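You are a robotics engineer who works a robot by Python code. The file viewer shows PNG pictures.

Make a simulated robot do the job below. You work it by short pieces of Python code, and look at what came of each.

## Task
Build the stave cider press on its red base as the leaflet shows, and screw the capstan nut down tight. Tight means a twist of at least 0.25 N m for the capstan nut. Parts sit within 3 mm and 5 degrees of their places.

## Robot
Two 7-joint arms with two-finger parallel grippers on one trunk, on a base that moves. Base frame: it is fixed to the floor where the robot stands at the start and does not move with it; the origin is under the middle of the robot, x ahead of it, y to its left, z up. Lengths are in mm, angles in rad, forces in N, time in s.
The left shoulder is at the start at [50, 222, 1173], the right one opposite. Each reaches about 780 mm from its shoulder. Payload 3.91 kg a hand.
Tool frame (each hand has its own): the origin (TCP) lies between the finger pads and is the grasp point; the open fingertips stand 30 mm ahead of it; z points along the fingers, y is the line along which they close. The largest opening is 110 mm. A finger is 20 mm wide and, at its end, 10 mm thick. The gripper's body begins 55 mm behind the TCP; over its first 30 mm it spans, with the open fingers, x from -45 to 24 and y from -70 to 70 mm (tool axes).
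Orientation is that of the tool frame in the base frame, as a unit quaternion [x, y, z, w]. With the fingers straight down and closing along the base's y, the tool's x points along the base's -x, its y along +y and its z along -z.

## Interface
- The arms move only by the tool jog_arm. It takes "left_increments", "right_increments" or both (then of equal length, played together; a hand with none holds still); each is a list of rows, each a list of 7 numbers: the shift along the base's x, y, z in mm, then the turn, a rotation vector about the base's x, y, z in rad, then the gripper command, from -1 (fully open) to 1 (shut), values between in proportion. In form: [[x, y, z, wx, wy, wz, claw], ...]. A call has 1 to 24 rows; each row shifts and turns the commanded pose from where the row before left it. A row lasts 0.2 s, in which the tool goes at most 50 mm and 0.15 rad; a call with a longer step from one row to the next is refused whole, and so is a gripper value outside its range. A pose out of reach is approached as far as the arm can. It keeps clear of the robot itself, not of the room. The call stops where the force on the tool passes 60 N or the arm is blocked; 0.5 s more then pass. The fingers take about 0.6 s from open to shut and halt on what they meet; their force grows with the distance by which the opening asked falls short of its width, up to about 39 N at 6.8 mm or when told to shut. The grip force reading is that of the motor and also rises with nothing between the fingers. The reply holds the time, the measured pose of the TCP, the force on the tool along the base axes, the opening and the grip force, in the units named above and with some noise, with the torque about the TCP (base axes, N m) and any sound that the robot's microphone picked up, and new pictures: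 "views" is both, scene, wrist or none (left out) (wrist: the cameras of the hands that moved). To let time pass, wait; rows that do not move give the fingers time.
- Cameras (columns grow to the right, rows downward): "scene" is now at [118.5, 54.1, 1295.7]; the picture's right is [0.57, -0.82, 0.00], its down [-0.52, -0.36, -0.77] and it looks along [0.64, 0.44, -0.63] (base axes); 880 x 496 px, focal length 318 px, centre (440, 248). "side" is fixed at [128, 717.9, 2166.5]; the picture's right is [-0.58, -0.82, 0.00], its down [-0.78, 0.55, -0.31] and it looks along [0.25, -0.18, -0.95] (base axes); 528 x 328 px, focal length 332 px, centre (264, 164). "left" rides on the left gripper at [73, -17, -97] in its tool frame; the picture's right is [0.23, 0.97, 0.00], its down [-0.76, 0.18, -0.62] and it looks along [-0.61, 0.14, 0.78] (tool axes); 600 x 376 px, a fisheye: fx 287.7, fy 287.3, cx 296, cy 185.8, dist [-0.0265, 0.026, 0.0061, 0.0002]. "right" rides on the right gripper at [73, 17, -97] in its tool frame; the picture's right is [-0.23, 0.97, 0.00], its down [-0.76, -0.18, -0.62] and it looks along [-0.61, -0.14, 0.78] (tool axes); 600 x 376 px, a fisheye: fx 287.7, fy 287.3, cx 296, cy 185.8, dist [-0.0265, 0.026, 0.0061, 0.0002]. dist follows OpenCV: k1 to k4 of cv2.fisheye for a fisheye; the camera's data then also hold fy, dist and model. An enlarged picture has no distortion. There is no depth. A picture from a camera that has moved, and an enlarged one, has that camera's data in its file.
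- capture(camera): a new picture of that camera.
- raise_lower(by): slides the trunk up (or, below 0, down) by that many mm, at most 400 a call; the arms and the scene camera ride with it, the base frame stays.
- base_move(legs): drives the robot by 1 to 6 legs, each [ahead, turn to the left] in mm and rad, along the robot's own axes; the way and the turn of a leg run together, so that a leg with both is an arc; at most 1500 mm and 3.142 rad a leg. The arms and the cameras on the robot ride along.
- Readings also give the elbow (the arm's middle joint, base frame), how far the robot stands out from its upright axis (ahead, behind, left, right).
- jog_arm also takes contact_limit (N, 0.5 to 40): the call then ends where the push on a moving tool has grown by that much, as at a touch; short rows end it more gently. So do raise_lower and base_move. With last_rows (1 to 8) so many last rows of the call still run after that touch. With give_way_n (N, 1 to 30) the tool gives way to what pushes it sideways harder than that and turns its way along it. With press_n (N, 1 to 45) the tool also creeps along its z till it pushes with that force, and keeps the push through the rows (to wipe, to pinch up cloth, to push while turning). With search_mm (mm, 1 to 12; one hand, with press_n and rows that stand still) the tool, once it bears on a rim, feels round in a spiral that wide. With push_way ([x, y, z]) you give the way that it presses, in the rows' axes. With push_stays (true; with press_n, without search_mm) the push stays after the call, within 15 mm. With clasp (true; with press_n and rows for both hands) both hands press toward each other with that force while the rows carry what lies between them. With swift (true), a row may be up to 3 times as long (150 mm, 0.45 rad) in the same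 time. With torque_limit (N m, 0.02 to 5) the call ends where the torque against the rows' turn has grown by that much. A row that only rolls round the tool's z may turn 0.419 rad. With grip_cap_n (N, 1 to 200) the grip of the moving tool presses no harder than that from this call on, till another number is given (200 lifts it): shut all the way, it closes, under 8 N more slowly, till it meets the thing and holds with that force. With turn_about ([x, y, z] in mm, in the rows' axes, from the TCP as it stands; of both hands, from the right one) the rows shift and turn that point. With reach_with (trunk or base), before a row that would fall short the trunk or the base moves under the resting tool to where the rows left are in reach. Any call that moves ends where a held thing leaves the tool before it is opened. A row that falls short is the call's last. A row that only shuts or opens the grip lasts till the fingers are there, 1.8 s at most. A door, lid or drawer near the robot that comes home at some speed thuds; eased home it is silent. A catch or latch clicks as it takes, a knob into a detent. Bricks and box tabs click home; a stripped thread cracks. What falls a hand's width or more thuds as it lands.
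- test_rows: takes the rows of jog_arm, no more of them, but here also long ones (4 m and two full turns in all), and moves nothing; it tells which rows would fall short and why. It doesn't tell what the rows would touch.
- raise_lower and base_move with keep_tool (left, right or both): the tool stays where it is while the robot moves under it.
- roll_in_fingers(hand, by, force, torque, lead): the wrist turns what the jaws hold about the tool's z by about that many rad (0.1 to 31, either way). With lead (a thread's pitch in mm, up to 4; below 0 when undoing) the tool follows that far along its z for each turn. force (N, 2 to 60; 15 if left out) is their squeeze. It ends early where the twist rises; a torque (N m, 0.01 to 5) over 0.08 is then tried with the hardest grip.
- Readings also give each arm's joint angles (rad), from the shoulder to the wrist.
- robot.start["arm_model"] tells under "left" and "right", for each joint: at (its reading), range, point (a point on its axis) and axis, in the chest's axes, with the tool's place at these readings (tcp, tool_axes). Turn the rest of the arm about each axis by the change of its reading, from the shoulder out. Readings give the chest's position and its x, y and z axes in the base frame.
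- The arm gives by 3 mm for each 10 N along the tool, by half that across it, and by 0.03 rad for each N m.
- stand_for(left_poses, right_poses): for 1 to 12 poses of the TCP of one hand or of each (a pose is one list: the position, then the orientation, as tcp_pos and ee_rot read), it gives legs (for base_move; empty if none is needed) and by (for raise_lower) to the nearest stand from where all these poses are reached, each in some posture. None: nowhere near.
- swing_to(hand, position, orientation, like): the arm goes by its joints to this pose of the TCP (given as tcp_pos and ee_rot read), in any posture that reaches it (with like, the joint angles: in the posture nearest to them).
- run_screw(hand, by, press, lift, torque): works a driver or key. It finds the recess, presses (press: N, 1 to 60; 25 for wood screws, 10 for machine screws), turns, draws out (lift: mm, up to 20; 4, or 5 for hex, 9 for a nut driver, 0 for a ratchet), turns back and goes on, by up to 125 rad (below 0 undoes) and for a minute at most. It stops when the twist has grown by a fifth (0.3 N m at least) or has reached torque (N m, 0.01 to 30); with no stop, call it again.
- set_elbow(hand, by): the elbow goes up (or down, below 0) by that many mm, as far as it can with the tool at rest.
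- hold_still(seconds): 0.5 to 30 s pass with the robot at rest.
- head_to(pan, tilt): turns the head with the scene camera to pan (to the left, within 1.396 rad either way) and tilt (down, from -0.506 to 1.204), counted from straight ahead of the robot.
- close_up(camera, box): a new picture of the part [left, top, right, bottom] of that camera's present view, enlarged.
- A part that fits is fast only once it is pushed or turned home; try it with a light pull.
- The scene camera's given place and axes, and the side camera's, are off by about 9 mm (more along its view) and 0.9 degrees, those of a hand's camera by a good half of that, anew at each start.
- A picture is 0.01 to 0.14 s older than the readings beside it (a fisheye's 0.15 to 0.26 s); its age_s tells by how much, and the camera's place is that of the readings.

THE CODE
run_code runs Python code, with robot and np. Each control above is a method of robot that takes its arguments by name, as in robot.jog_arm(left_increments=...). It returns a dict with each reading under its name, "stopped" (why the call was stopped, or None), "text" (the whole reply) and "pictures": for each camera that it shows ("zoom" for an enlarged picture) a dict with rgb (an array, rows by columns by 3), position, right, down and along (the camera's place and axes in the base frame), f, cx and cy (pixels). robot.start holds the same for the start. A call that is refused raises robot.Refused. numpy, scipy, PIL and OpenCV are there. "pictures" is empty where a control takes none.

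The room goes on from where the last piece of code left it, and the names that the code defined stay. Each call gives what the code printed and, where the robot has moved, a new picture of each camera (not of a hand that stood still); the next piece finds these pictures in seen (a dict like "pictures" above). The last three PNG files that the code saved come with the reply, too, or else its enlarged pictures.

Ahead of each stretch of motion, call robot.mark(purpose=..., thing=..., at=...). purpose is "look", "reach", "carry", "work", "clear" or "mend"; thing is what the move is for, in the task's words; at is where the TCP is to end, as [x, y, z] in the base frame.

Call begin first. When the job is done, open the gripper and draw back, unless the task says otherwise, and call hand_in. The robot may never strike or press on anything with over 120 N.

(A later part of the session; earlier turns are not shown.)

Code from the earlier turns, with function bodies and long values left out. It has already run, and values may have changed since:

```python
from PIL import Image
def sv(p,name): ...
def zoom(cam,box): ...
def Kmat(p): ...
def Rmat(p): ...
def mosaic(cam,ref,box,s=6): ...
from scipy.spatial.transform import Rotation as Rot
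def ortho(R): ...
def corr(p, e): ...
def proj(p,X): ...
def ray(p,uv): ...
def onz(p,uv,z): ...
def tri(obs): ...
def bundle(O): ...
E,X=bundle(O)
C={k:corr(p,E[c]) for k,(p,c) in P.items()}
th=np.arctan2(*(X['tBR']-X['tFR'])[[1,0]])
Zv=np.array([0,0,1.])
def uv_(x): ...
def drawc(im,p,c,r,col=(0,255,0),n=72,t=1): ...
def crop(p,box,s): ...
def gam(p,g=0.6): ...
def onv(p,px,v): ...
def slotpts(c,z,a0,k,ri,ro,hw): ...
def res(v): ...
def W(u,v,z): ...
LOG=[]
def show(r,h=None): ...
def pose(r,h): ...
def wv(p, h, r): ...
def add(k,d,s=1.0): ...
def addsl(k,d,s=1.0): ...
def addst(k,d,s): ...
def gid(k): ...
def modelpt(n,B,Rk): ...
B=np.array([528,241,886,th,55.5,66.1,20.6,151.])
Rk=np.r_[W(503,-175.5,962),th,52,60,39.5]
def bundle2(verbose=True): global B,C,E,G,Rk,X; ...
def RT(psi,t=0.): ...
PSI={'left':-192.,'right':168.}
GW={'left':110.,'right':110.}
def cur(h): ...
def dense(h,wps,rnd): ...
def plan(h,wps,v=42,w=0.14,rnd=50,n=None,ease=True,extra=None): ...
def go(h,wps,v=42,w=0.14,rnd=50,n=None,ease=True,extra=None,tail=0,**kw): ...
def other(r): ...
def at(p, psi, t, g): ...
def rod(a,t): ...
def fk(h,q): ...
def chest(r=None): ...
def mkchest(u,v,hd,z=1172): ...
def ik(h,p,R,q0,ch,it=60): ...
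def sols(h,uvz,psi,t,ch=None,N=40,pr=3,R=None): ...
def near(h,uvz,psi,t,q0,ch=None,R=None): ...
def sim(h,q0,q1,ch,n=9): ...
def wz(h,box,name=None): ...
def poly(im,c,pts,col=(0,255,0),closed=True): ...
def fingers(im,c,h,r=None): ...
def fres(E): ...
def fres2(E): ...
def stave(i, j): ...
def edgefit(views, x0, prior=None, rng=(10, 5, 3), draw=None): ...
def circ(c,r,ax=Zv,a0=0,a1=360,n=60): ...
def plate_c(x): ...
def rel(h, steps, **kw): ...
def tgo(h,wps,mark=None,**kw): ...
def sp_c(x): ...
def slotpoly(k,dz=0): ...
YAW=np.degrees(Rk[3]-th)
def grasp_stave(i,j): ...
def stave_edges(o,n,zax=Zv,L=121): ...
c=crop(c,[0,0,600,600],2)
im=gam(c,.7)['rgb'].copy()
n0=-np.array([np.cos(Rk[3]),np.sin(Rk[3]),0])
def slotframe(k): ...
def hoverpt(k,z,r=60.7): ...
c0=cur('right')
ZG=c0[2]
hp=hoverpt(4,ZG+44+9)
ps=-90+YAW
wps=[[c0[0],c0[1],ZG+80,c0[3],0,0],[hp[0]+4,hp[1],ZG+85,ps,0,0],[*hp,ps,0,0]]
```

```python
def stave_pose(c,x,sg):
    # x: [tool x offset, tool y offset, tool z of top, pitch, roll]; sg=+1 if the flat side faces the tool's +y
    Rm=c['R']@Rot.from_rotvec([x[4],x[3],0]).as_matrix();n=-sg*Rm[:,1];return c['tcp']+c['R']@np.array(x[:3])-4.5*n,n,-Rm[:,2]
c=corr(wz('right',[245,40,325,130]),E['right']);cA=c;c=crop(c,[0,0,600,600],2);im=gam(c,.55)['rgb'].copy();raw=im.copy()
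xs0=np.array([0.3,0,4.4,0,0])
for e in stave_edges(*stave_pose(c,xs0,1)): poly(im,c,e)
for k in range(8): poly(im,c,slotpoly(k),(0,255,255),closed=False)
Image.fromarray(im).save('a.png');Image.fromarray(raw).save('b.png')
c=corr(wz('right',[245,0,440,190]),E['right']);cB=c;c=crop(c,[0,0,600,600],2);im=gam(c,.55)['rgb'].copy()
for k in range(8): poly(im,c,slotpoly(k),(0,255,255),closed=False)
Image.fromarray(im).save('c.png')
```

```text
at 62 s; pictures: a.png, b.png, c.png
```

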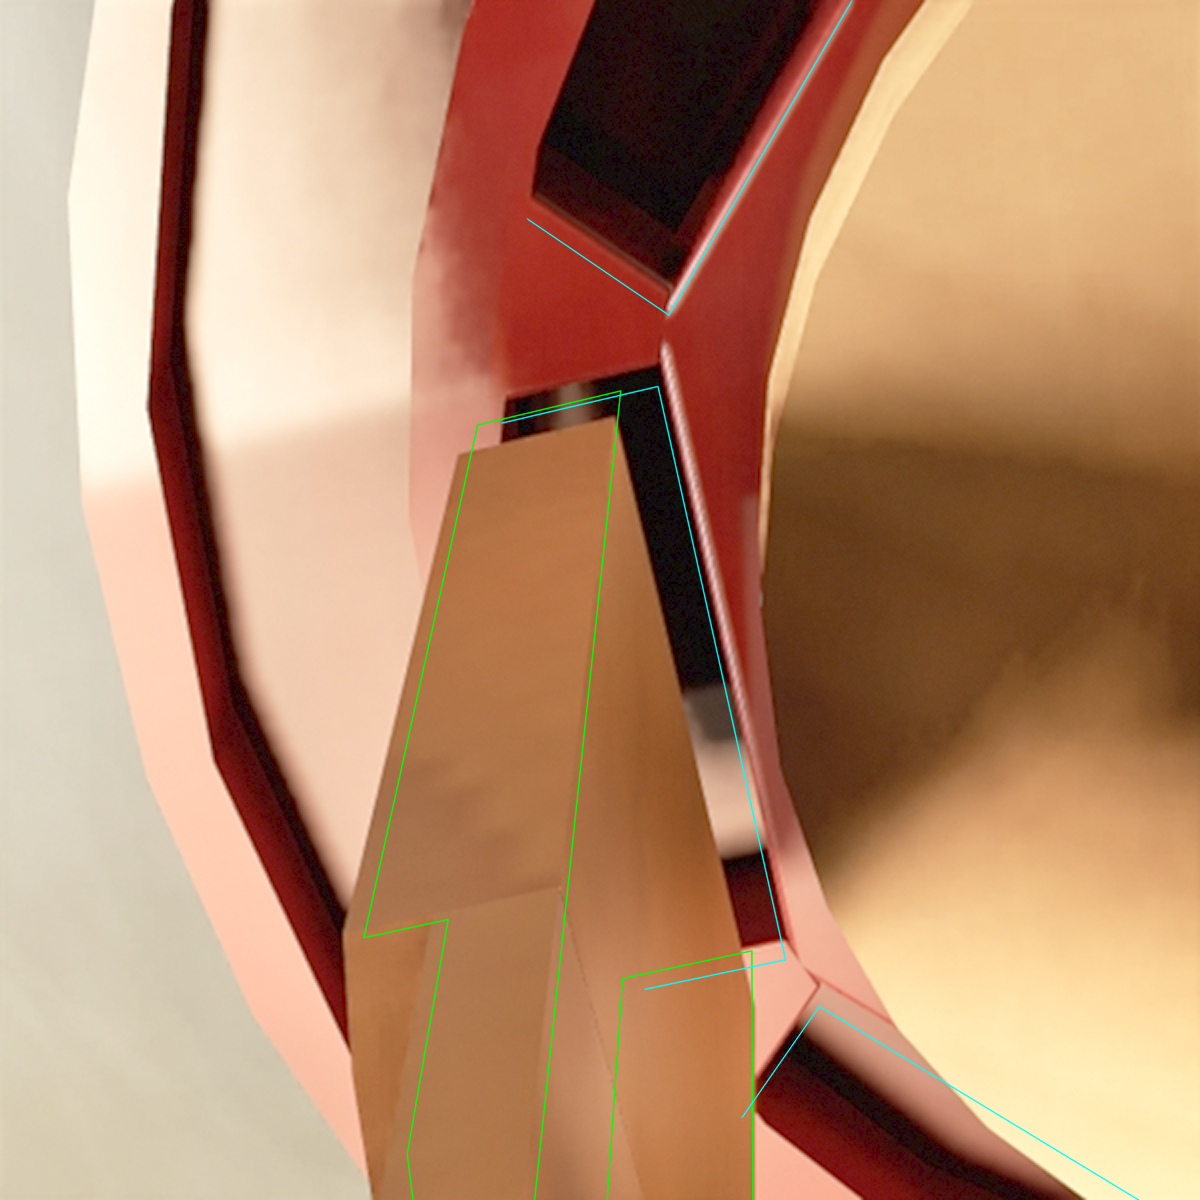

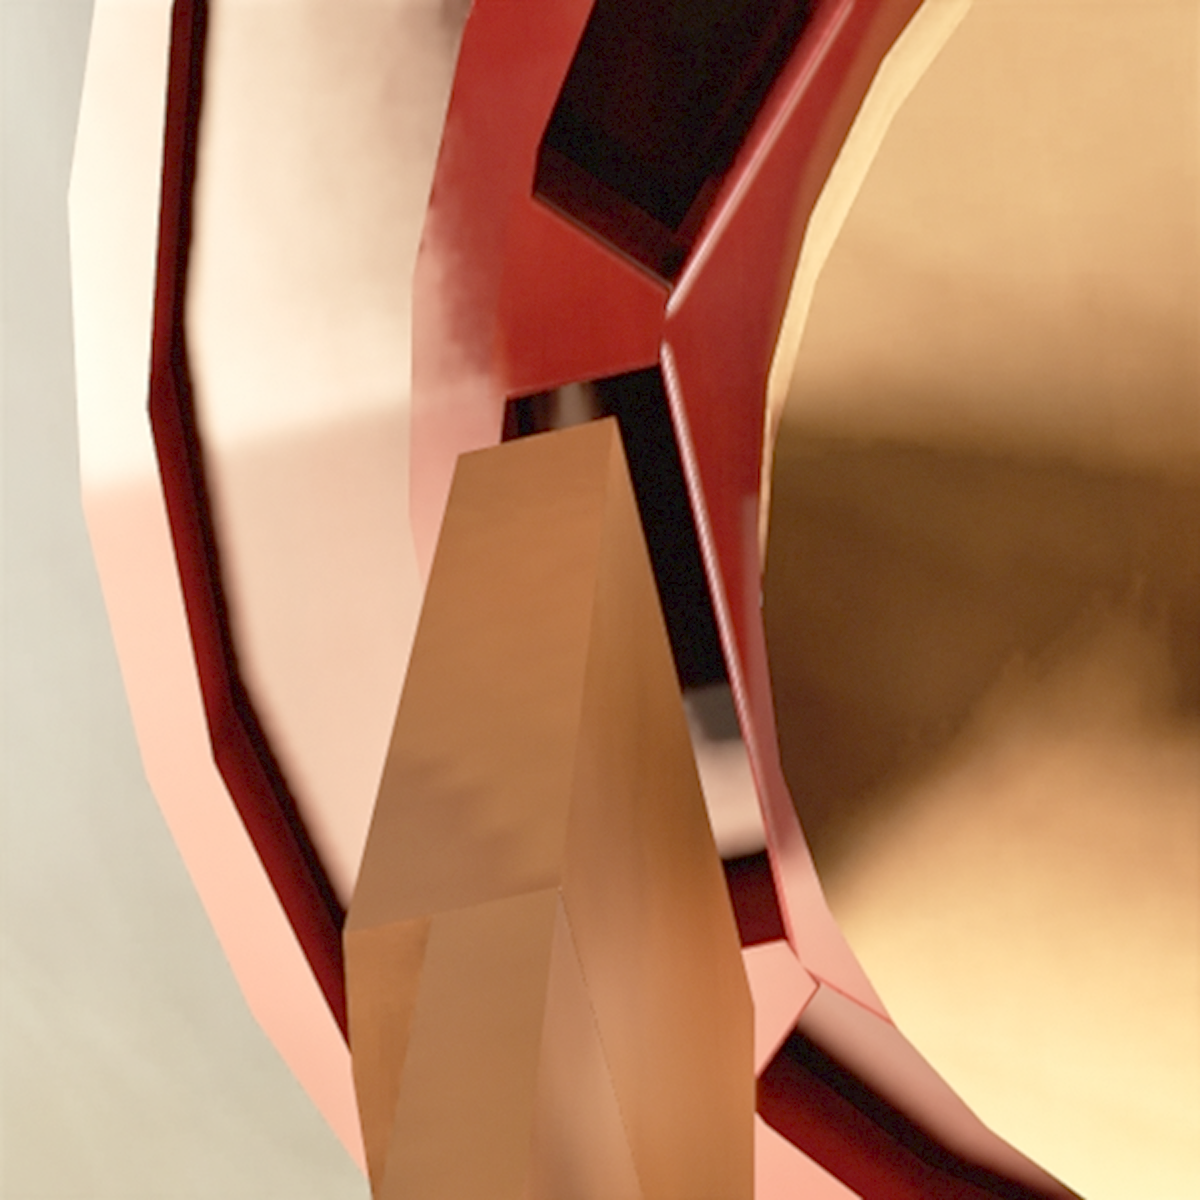

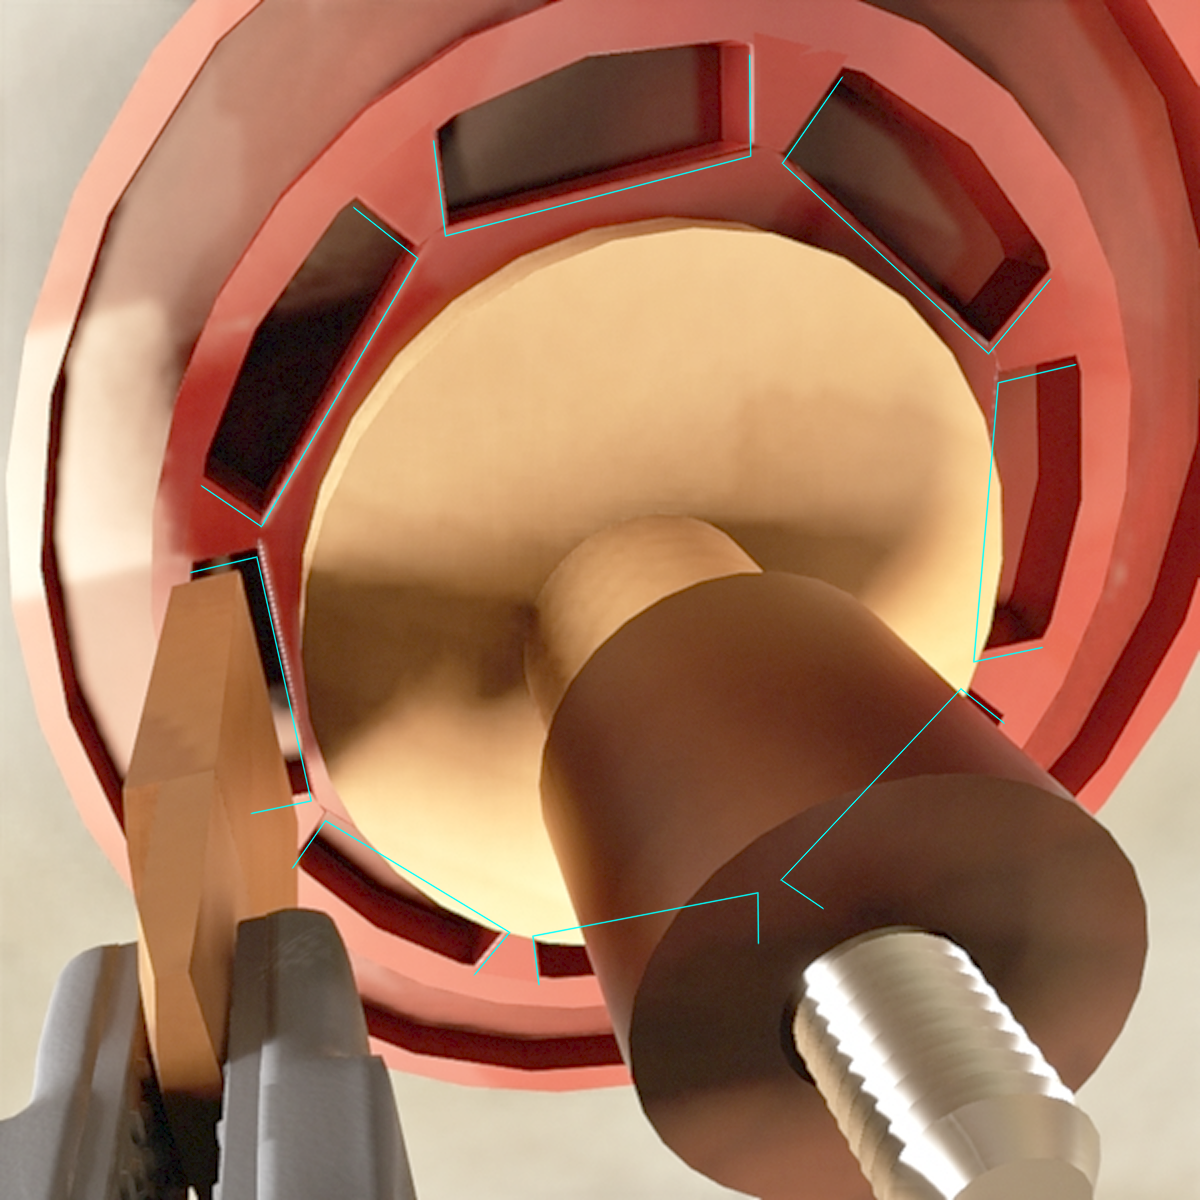

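```python
cA2=crop(cA,[0,0,600,600],2);cB2=crop(cB,[0,0,600,600],2)
n4,t4=slotframe(4)
def nt(p,k): n,t=slotframe(k);d=p-B[:3];return np.array([d@n,d@t,d[2]])
print('slot',[nt(onz(cA2,px,B[2]),4) for px in [(661,364),(505,398),(787,941)]])
for hgt in (9,12,15,18): print(hgt,[nt(onz(cA2,px,B[2]+hgt),4) for px in [(615,416),(459,455),(754,1010)]])
zt=cA['tcp'][2]-4.4
print('ledge',[nt(onz(cA2,px,zt-40),4) for px in [(561,887),(344,931),(431,914)]],'top',[nt(onz(cB2,px,zt),4) for px in [(189,971),(155,976)]],'tcp',nt(cA['tcp'],4))
c=corr(zoom('scene',[330,190,477,273]),E['scene']);cS=c=crop(c,[250,0,520,496],2.4);im=gam(c,.55)['rgb'].copy();raw=im.copy()
for e in stave_edges(*stave_pose(cA,xs0,1)): poly(im,c,e)
for k in range(8): poly(im,c,slotpoly(k),(0,255,255),closed=False)
Image.fromarray(np.hstack([im,raw])).save('a.png')
c=corr(zoom('side',[255,90,343,145]),E['side']);c=crop(c,[100,0,428,328],3);im=gam(c,.55)['rgb'].copy()
for e in stave_edges(*stave_pose(cA,xs0,1)): poly(im,c,e)
Image.fromarray(im).save('b.png')
```

```text
slot [array([ 55.02, -21.9 ,   0.  ]), array([ 65.67, -22.07,   0.  ]), array([55.13, 19.16,  0.  ])]
9 [array([ 57.96, -21.67,   9.  ]), array([ 68.39, -21.53,   9.  ]), array([57.86, 19.95,  9.  ])]
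12 [array([ 57.69, -22.44,  12.  ]), array([ 67.98, -22.29,  12.  ]), array([57.59, 18.62, 12.  ])]
15 [array([ 57.42, -23.2 ,  15.  ]), array([ 67.57, -23.06,  15.  ]), array([57.32, 17.28, 15.  ])]
18 [array([ 57.15, -23.97,  18.  ]), array([ 67.15, -23.83,  18.  ]), array([57.05, 15.95, 18.  ])]
ledge [array([ 58.06, -22.54,  87.44]), array([ 68.25, -22.66,  87.44]), array([ 64.15, -22.58,  87.44])] top [array([ 58.97, -21.55, 127.44]), array([ 61.9 , -21.71, 127.44])] tcp [ 62.48  -2.2  131.84]
at 62 s; pictures: a.png, b.png
```

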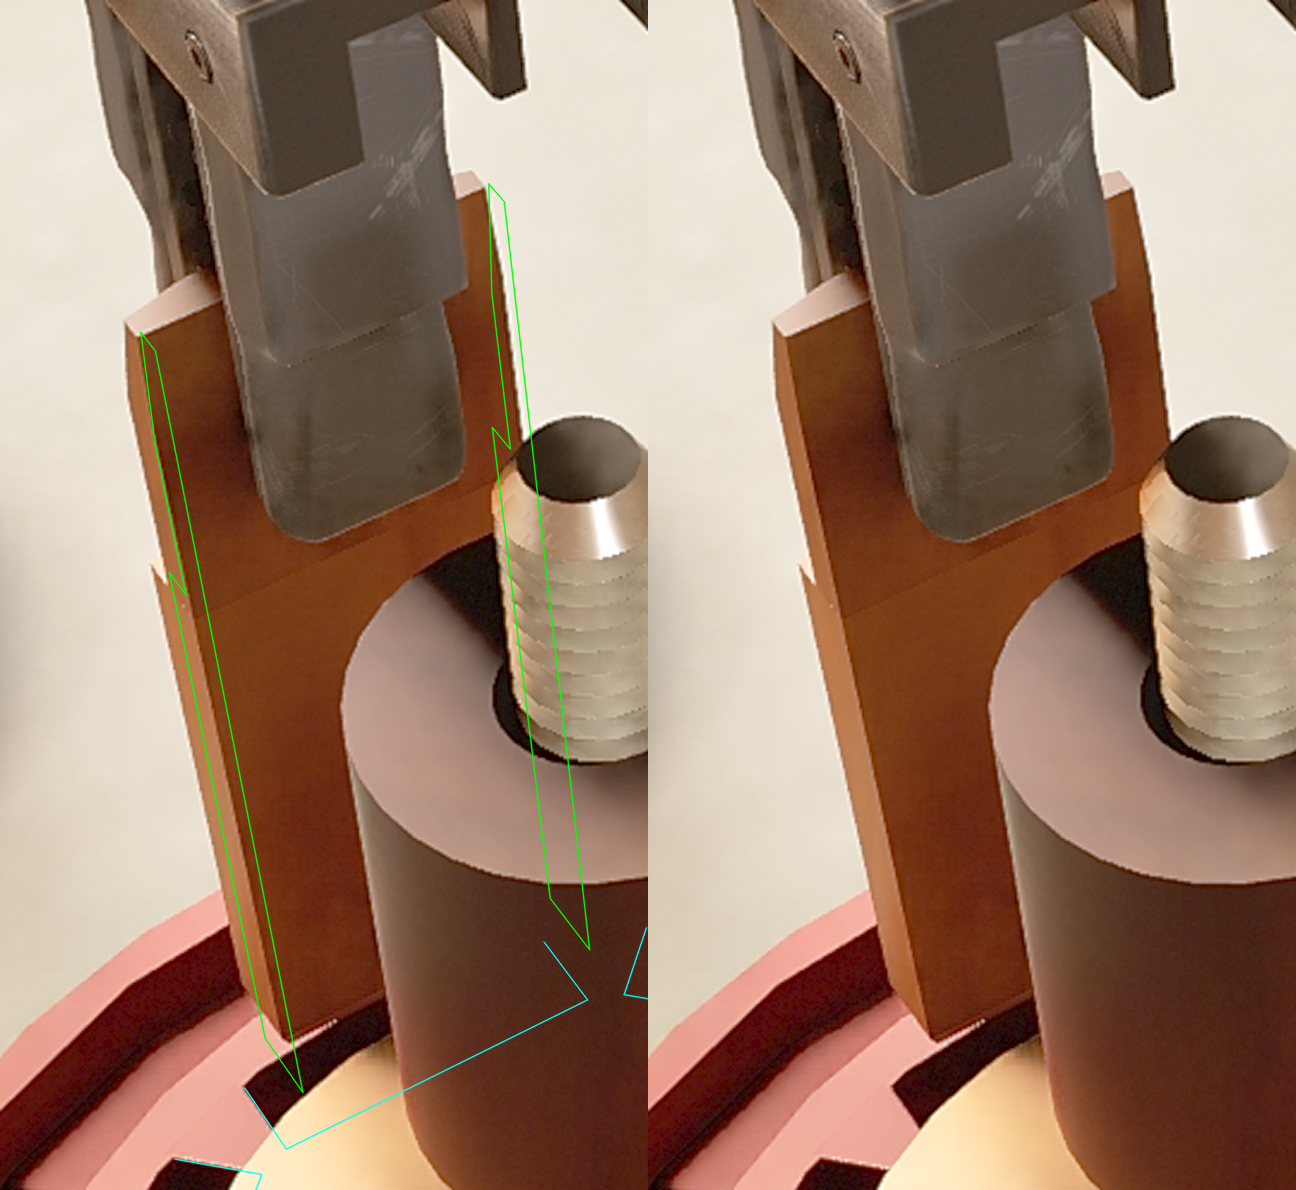

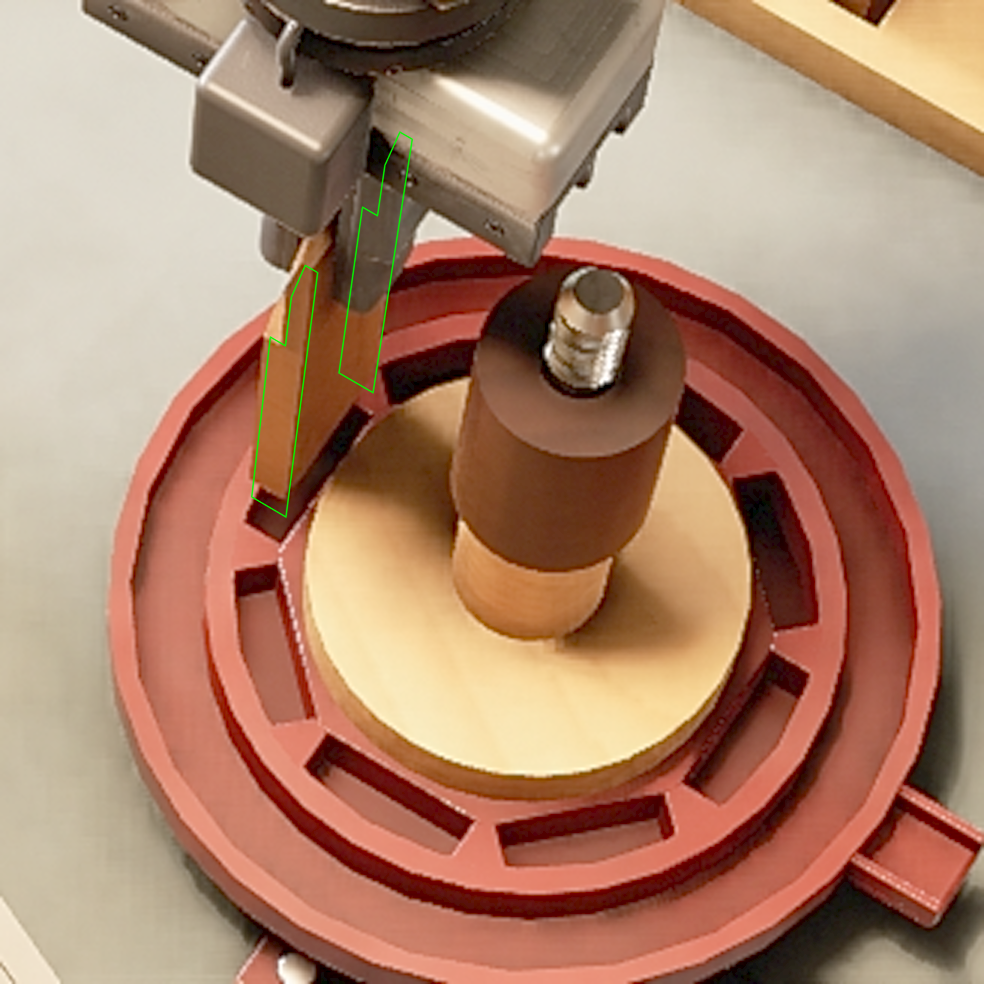

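```python
def ntm(k,dn,dt,dz,dpsi=0): n,t=slotframe(k);return [*uv_(dn*n+dt*t+dz*Zv),dpsi]
def look(k,box=[245,40,325,130],name='a.png'):
    global cA2
    cA2=crop(corr(wz('right',box),E['right']),[0,0,600,600],2);sv(gam(cA2,.55),name);print('tcp nt',nt(cA2['tcp'],k),'cam given-derived',uv_(cA2['given']-corr(cA2,-E['right'])['position']))
robot.mark(purpose='carry',thing='stave',at=W(*hoverpt(4,982)).tolist())
r=rel('right',[ntm(4,-1.6,2.5,-8,-0.3),[0,0,-6]]);look(4)
```

```text
t 63.1 stopped None robot [111.7, 281.3, 0.151] chest [114.3, 282.0, 1226.9]
right uvz [ 644.78   49.36 1004.1 ] x [0.006, -1.0, 0.003] z [-0.005, -0.003, -1.0] F [ 0.59 -0.43 -1.2 ] T [0.02 0.02 0.01] w 7.4 g 38.6
   q [1.801, 0.377, -1.997, 1.573, -1.342, 1.246, 2.463] elbow [ 460.57 -149.95 1287.8 ]
  >> right joints allow a turn about the tool's z of: [0.524, -5.411]
tcp nt [ 60.58   2.61 118.74] cam given-derived [ 0.7  -1.98 -0.49]
at 63 s; pictures: scene, right, side, a.png
```

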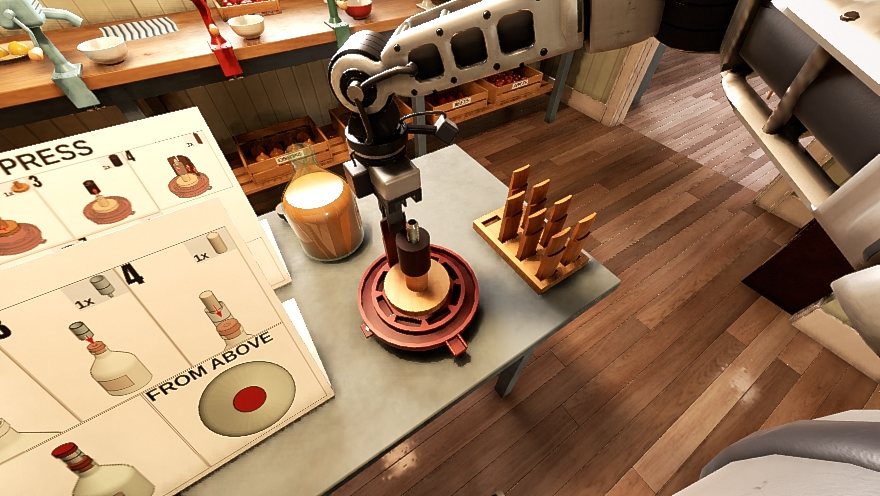

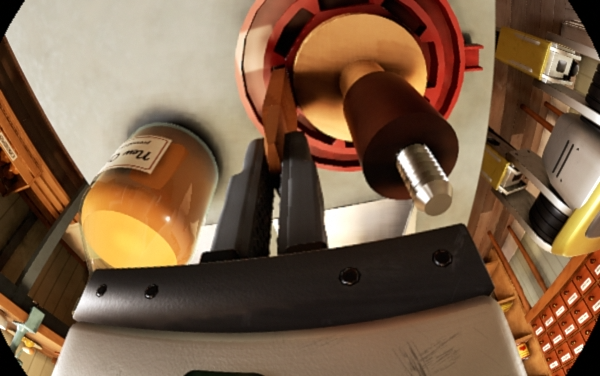

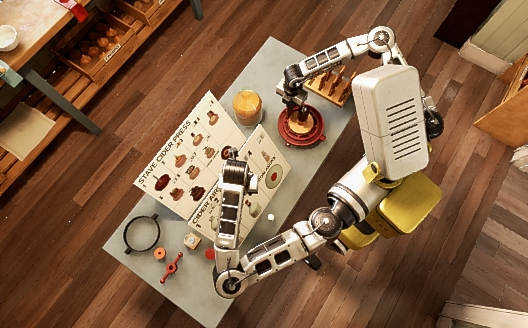

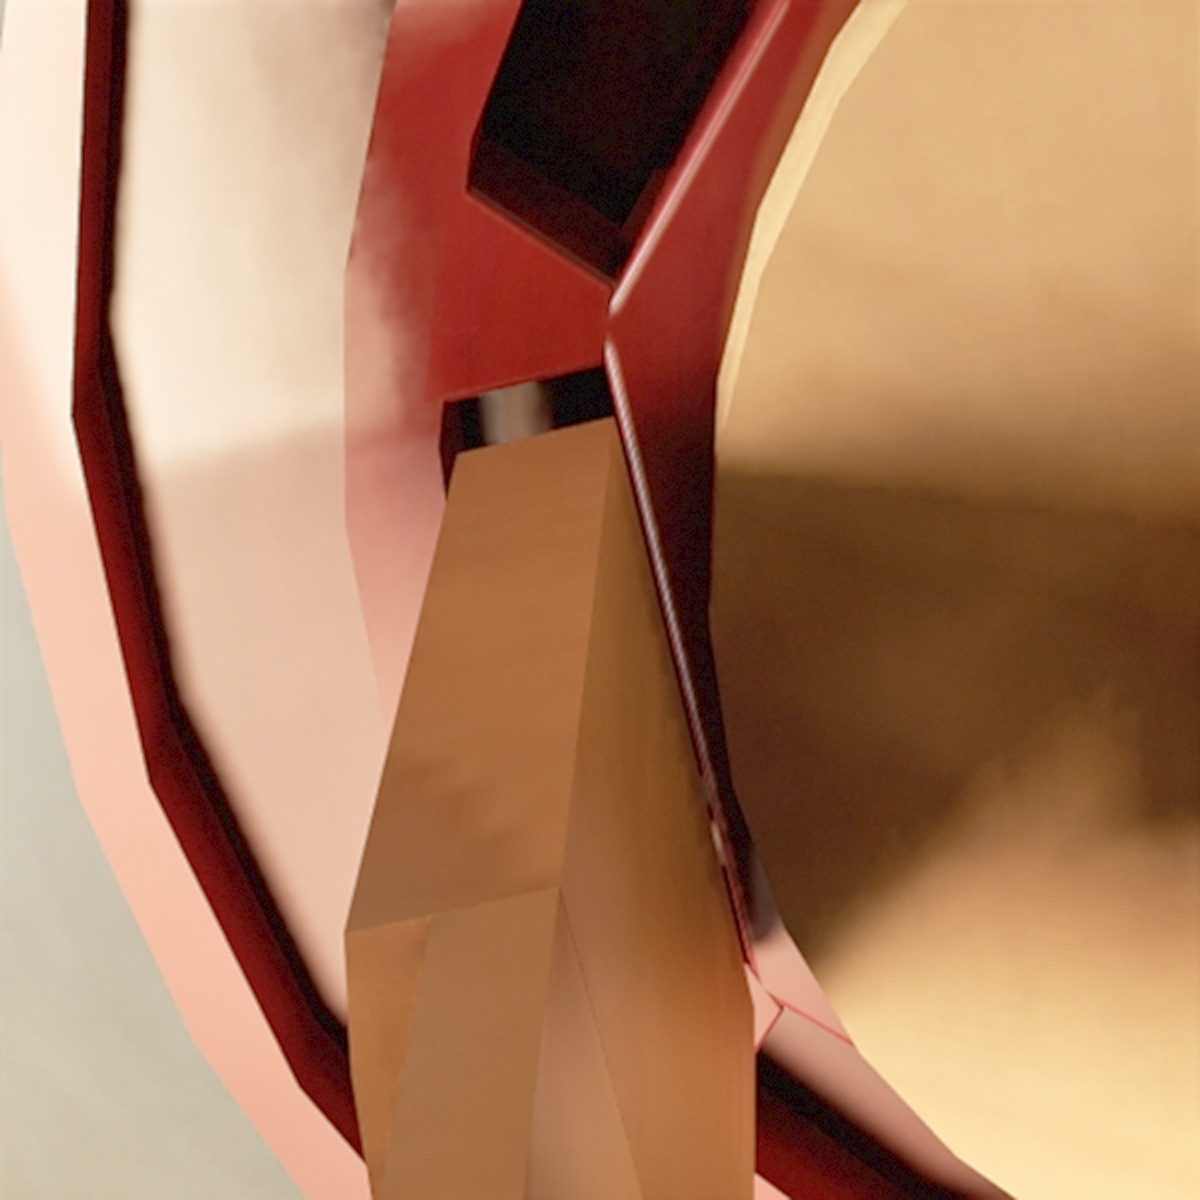

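```python
def ev(k,slot,st,top,c=None):
    # slot: near inner corner, near outer corner, a far point of the inner edge; st: the same three of the stave's foot
    c=c or cA2;hgt=c['tcp'][2]-top-110-B[2]
    S_=np.array([nt(onz(c,px,B[2]),k) for px in slot]);T_=np.array([nt(onz(c,px,B[2]+hgt),k) for px in st]);sg=np.sign(S_[0,1])
    dt=(S_[:2,1].mean()-sg*.6)-T_[:2,1].mean();dn=S_[:2,0].mean()-T_[:2,0].mean()
    yaw=0 if len(slot)<3 else -((S_[2,0]-S_[0,0])/(S_[2,1]-S_[0,1])-(T_[2,0]-T_[0,0])/(T_[2,1]-T_[0,1]))
    dn+=yaw*sg*20
    print('slot',S_[:,:2].round(2).tolist(),'stave',T_[:,:2].round(2).tolist(),'h %.1f dn %.2f dt %.2f yaw %.2f'%(hgt,dn,dt,np.degrees(yaw)));return dn,dt,hgt,np.degrees(yaw)
e=ev(4,[(605,365),(443,402),(747,965)],[(615,416),(459,455),(754,1010)],4.4)
for r in LOG[-4:]:
    ch=chest(r);t,R,_,_=fk('right',r['right_joint angles']);print(uv_(np.array(r['right_tcp_pos'])),uv_(ch[0]+ch[1]@t),r['chest axes'])
```

```text
slot [[55.33, -20.99], [65.8, -21.15], [55.45, 19.54]] stave [[55.06, -19.02], [65.1, -18.96], [55.31, 21.0]] h 4.3 dn 0.43 dt -1.48 yaw 0.17
[ 662.13 -166.69 1038.9 ] [ 662.31 -167.85 1040.28] [[0.9894, 0.145, 0.0], [-0.145, 0.9894, 0.0], [0.0, 0.0, 1.0]]
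[ 660.14 -169.15  966.9 ] [ 660.65 -169.2   965.82] [[0.9894, 0.145, 0.0], [-0.145, 0.9894, 0.0], [0.0, 0.0, 1.0]]
[ 646.72   44.57 1017.2 ] [ 646.99   44.41 1016.88] [[0.9894, 0.145, 0.0], [-0.145, 0.9894, 0.0], [0.0, 0.0, 1.0]]
[ 644.78   49.36 1004.1 ] [ 644.     48.08 1003.6 ] [[0.9894, 0.145, -0.0001], [-0.145, 0.9894, 0.0], [0.0001, 0.0, 1.0]]
at 63 s; pictures: none, as the robot has not moved
```

```python
r=rel('right',[ntm(4,0.45,-1.5,-1,0.15),[0,0,-2],[0,0,-3],[0,0,-5],[0,0,-5],[0,0,-4],[0,0,-2],[0,0,-2]],contact_limit=5);look(4)
```

```text
t 65.1 stopped stopped in row 7 (right hand): the force on the tool changed by as much as was asked; the commanded pose now lies on the row's line, as far along as the tool got robot [111.7, 281.3, 0.151] chest [114.1, 282.0, 1226.8]
right uvz [644.18  47.77 987.2 ] x [0.006, -1.0, 0.003] z [-0.005, -0.003, -1.0] F [-0.88  0.22  0.8 ] T [0.02 0.02 0.01] w 7.8 g 39.7
   q [1.772, 0.375, -2.011, 1.566, -1.368, 1.218, 2.463] elbow [ 463.56 -149.69 1274.5 ]
  >> right joints allow a turn about the tool's z of: [0.524, -5.411]
  >> stopped in row 7 (right hand): the force on the tool changed by as much as was asked; the commanded pose now lies on the row's line, as far along as the tool got
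tcp nt [ 59.97   1.02 101.84] cam given-derived [ 2.69 -1.32 -0.47]
at 65 s; pictures: scene, right, side, a.png
```

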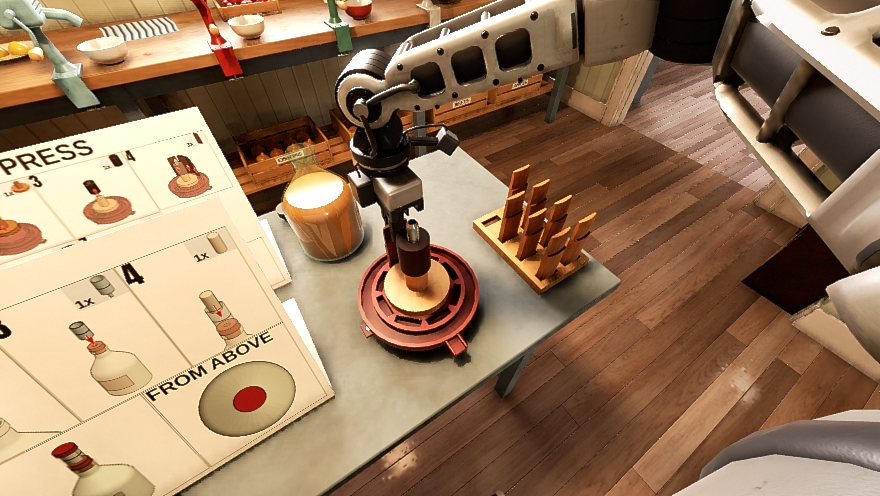

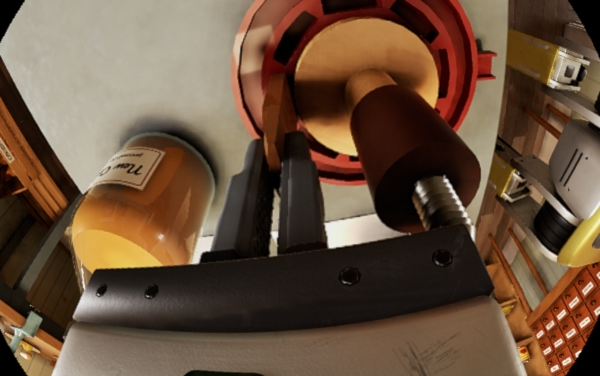

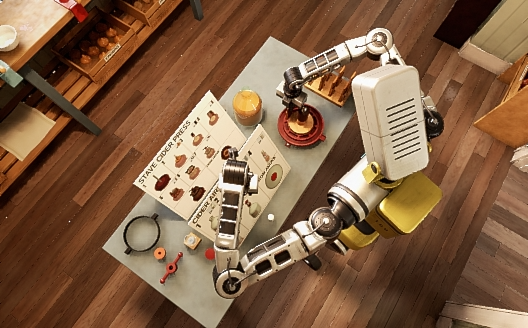

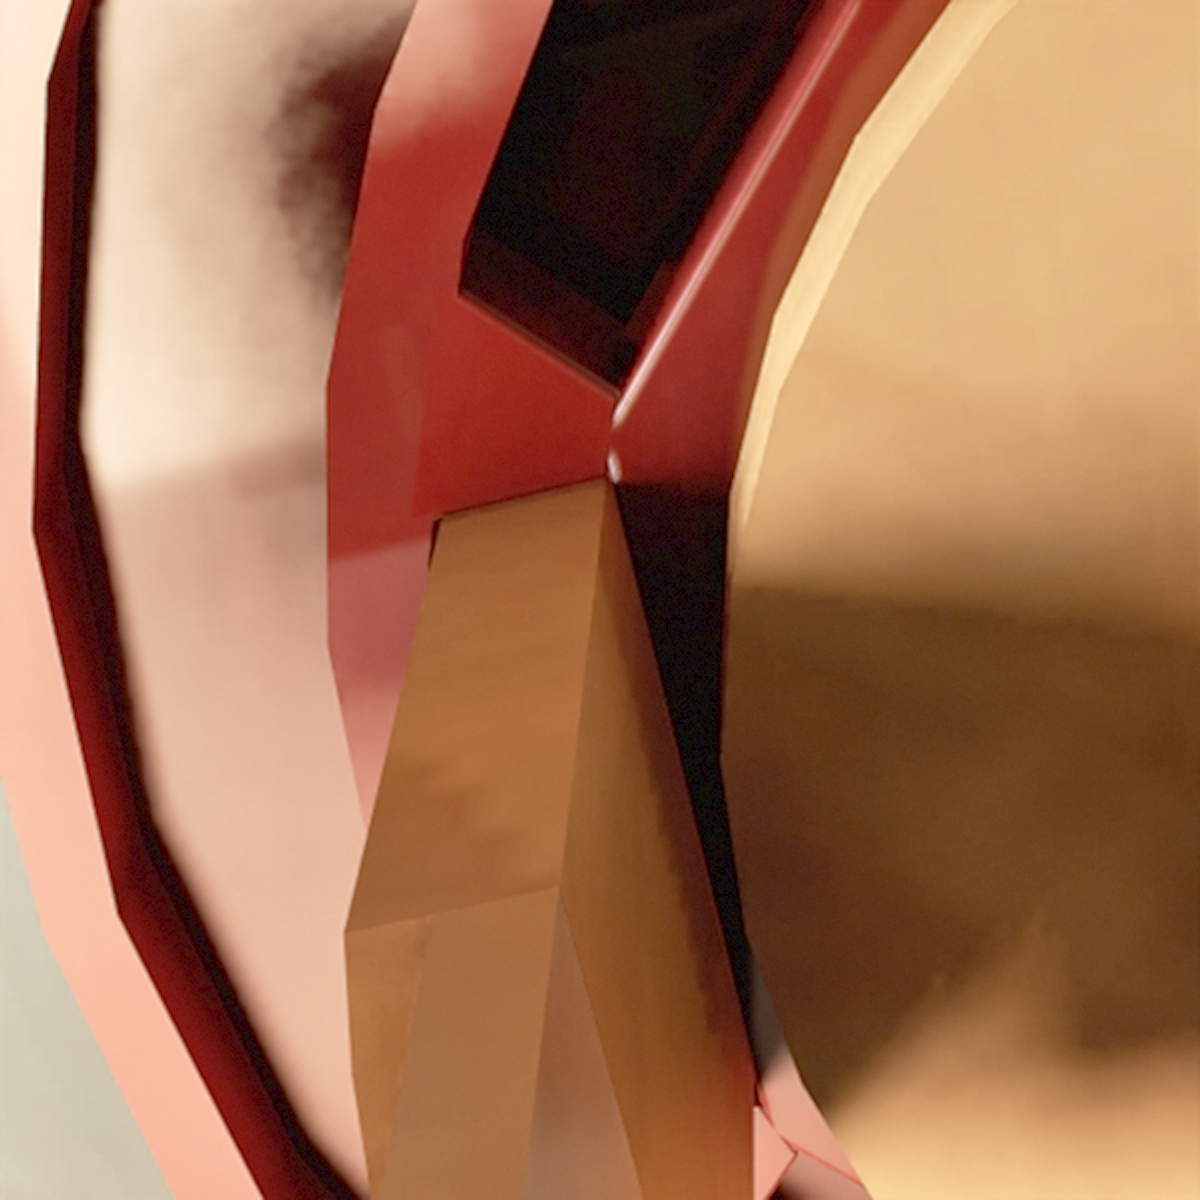

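```python
for k,top,bot in [(2,(750,100),(720,100)),(1,(1019,306),(981,285))]:
    t0=nt(onz(cB2,top,B[2]),k);print(k,t0,[(d,nt(onz(cB2,bot,B[2]-d),k)[1].round(2)) for d in (10,12,14,16,18)])
for k,top,bot in [(0,(891,721),(903,745)),(7,(695,845),(695,878))]:
    t0=nt(onz(C['c4'],top,B[2]),k);print(k,t0,[(d,nt(onz(C['c4'],bot,B[2]-d),k)[0].round(2)) for d in (10,12,14,16,18)])
c=corr(zoom('scene',[330,170,477,290]),E['scene']);sv(gam(c,.6),'a.png')
c=corr(zoom('side',[255,90,343,145]),E['side']);sv(gam(crop(c,[100,0,428,328],3),.6),'b.png')
```

```text
2 [ 61.61 -20.56   0.  ] [(10, np.float64(-19.1)), (12, np.float64(-19.58)), (14, np.float64(-20.06)), (16, np.float64(-20.54)), (18, np.float64(-21.01))]
1 [ 61.8  -19.48   0.  ] [(10, np.float64(-17.07)), (12, np.float64(-17.89)), (14, np.float64(-18.72)), (16, np.float64(-19.55)), (18, np.float64(-20.37))]
0 [55.79  0.    0.  ] [(10, np.float64(58.77)), (12, np.float64(58.54)), (14, np.float64(58.31)), (16, np.float64(58.07)), (18, np.float64(57.84))]
7 [55.62  0.19  0.  ] [(10, np.float64(57.81)), (12, np.float64(57.03)), (14, np.float64(56.26)), (16, np.float64(55.48)), (18, np.float64(54.7))]
at 65 s; pictures: a.png, b.png
```

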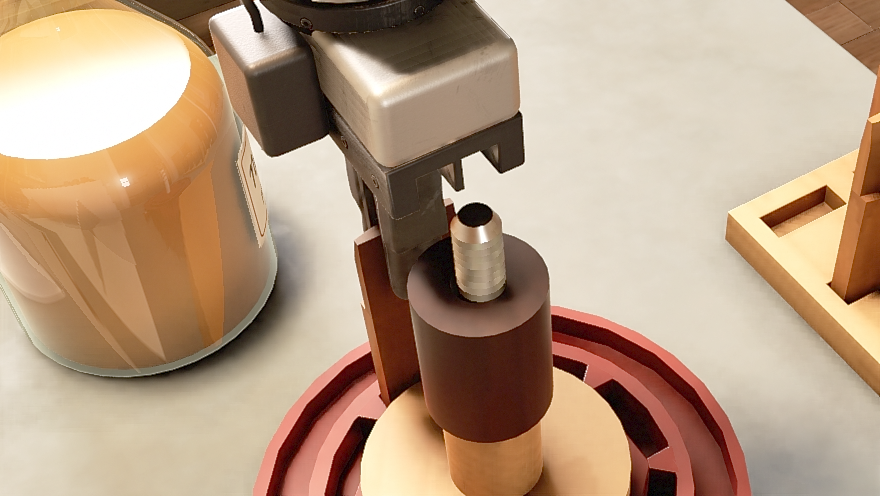

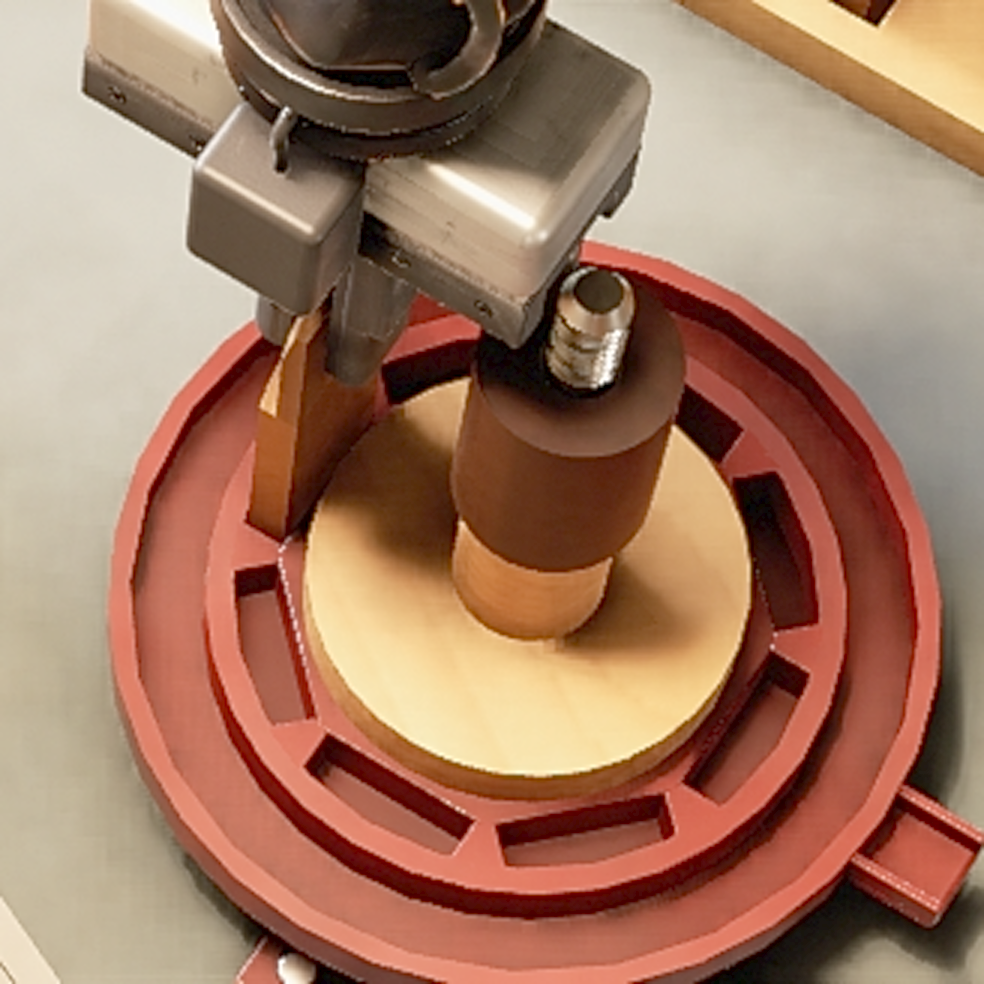

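```python
pt=onz(cS,(137,336),zt);ax=-cA['R'][:,2];print(nt(pt,4))
for L_ in (108,110,112,114,116): print(L_,proj(cS,pt-L_*ax))
print('ledge',[proj(cS,pt-d*ax) for d in (38,40,42)])
c=corr(zoom('scene',[440,190,587,273]),E['scene']);c=crop(c,[170,60,420,260],4);im=gam(c,.6)['rgb'].copy()
o=W(*stave(3,0));o[2]=859.6;uu=-n0;vv=np.cross(Zv,uu)
for d in (0,8,12): poly(im,c,[o+uu*a+vv*b-Zv*d for a,b in [(5.8,21.5),(5.8,-21.5),(-10,-21.5)]],closed=False)
Image.fromarray(im).save('a.png')
```

```text
[ 60.74  17.61 127.44]
108 [ 273.6  1010.82]
110 [ 275.73 1021.33]
112 [ 277.85 1031.79]
114 [ 279.96 1042.19]
116 [ 282.05 1052.53]
ledge [array([190.47, 600.12]), array([193.1 , 613.13]), array([195.72, 626.05])]
at 65 s; pictures: a.png
```

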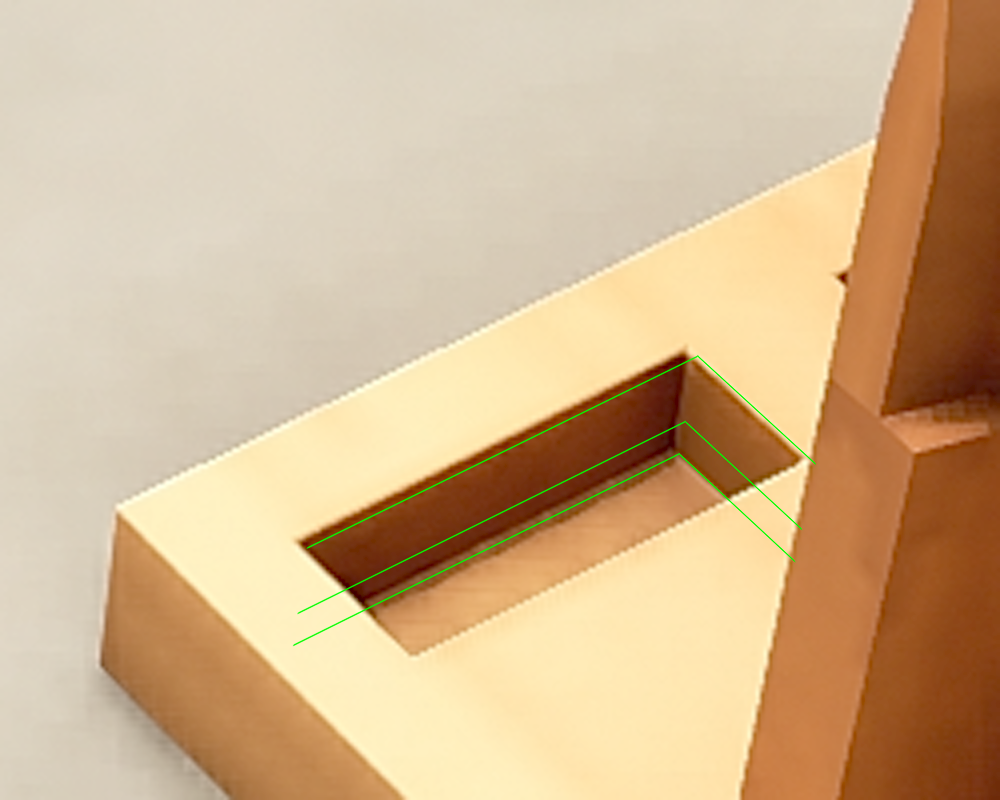

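```python
def tl(c,p): return c['R'].T@(p-c['tcp'])
def ontool(c,px,z):
    o=tl(c,c['position']);d=c['R'].T@ray(c,px);return o+d*(z-o[2])/d[2]
for led,mid,bot in [((561,887),(605,479),(615,416)),((344,931),(441,519),(459,455))]:
    a_=ontool(cA2,led,44.4);b_=ontool(cA2,mid,101.84);print(a_,b_)
    for z in (112,114,116,118,120): print('  ',z,ontool(cA2,bot,z)[:2],(a_+(b_-a_)*(z-44.4)/(101.84-44.4))[:2])
for z in (12,14,16,18): print(z,nt(onz(cS,(285,1041),B[2]+z),4))
```

```text
[20.22  4.3  44.4 ] [ 21.23   4.62 101.84]
   112 [21.89  5.06] [21.4   4.67]
   114 [21.38  4.87] [21.44  4.68]
   116 [20.86  4.68] [21.47  4.7 ]
   118 [20.34  4.48] [21.51  4.71]
   120 [19.83  4.29] [21.54  4.72]
[20.36 -5.89 44.4 ] [ 21.15  -5.42 101.84]
   112 [21.78 -4.86] [21.28 -5.34]
   114 [21.27 -5.15] [21.31 -5.32]
   116 [20.75 -5.44] [21.34 -5.31]
   118 [20.23 -5.72] [21.37 -5.29]
   120 [19.72 -6.01] [21.39 -5.27]
12 [61.09 16.31 12.  ]
14 [59.61 16.81 14.  ]
16 [58.12 17.32 16.  ]
18 [56.64 17.83 18.  ]
at 65 s; pictures: none, as the robot has not moved
```

```python
def next_stave(i,j,psi,via=[]):
    c0=cur('right');s=stave(i,j);tp=s+[0,0,3.5];psi=psi+YAW
    robot.mark(purpose='clear',thing='stave',at=W(c0[0],c0[1],1035).tolist())
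    r=robot.jog_arm(right_increments=[[0,0,0,0,0,0,1-22/55]]);GW['right']=22;LOG.append(r)
    wps=[[c0[0],c0[1],c0[2]+52,c0[3],0,22]]+via+[[tp[0],tp[1],tp[2]+62,psi,0,28],[*tp,psi,0,26]]
    rows,Q=plan('right',wps,v=40,w=0.149,rnd=[18]+[40]*len(via)+[24])
    rows+=[[0,0,0,0,0,0,1-20/55],[0,0,0,0,0,0,1]]
    t=robot.test_rows(right_increments=rows[:24])['text'];print(len(rows),t)
    if 'short' in t: return
    robot.mark(purpose='reach',thing='stave',at=W(*tp).tolist())
    cut=len(rows) if len(rows)<=24 else len(rows)-5
    for rr in (rows[:cut],rows[cut:]):
        if rr:
            r=robot.jog_arm(right_increments=rr)
            if r['stopped']: break
    GW['right']=0;PSI['right']=psi;show(r,'right');other(r);print(tp)
    global TOP;TOP=r['right_tcp_pos'][2]-Rk[2];return r
r=next_stave(3,1,-90)
def ring(ks,name='a.png'):
    c=corr(zoom('scene',[345,205,495,365]),E['scene']);c=crop(c,[200,0,680,496],2);im=gam(c,.6)['rgb'].copy()
    for k in ks:
        n,t=slotframe(k);o=B[:3]+56.9*n+98*Zv;poly(im,c,[o-19.5*t,o+19.5*t])
    Image.fromarray(im).save(name)
ring([4])
```

```text
13 every row is in reach
t 69.0 stopped None robot [111.7, 281.3, 0.151] chest [114.1, 282.4, 1226.1]
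right uvz [ 660.89 -230.09  965.9 ] x [0.008, -1.0, -0.002] z [-0.001, 0.002, -1.0] F [-0.84 -0.54  1.1 ] T [-0.04 -0.01  0.02] w 7.5 g 39.0
   q [1.677, 0.778, -2.032, 1.161, -1.339, 1.251, 1.676] elbow [ 382.75 -241.56 1241.4 ]
  >> left_mean force: [-0.11, 0.04, -0.01]
  >> right_mean force: [-0.1, 0.15, 0.19]
  >> right joints allow a turn about the tool's z of: [1.396, -4.538]
[ 661.18 -228.16  965.97]
at 69 s; pictures: scene, right, side, a.png
```

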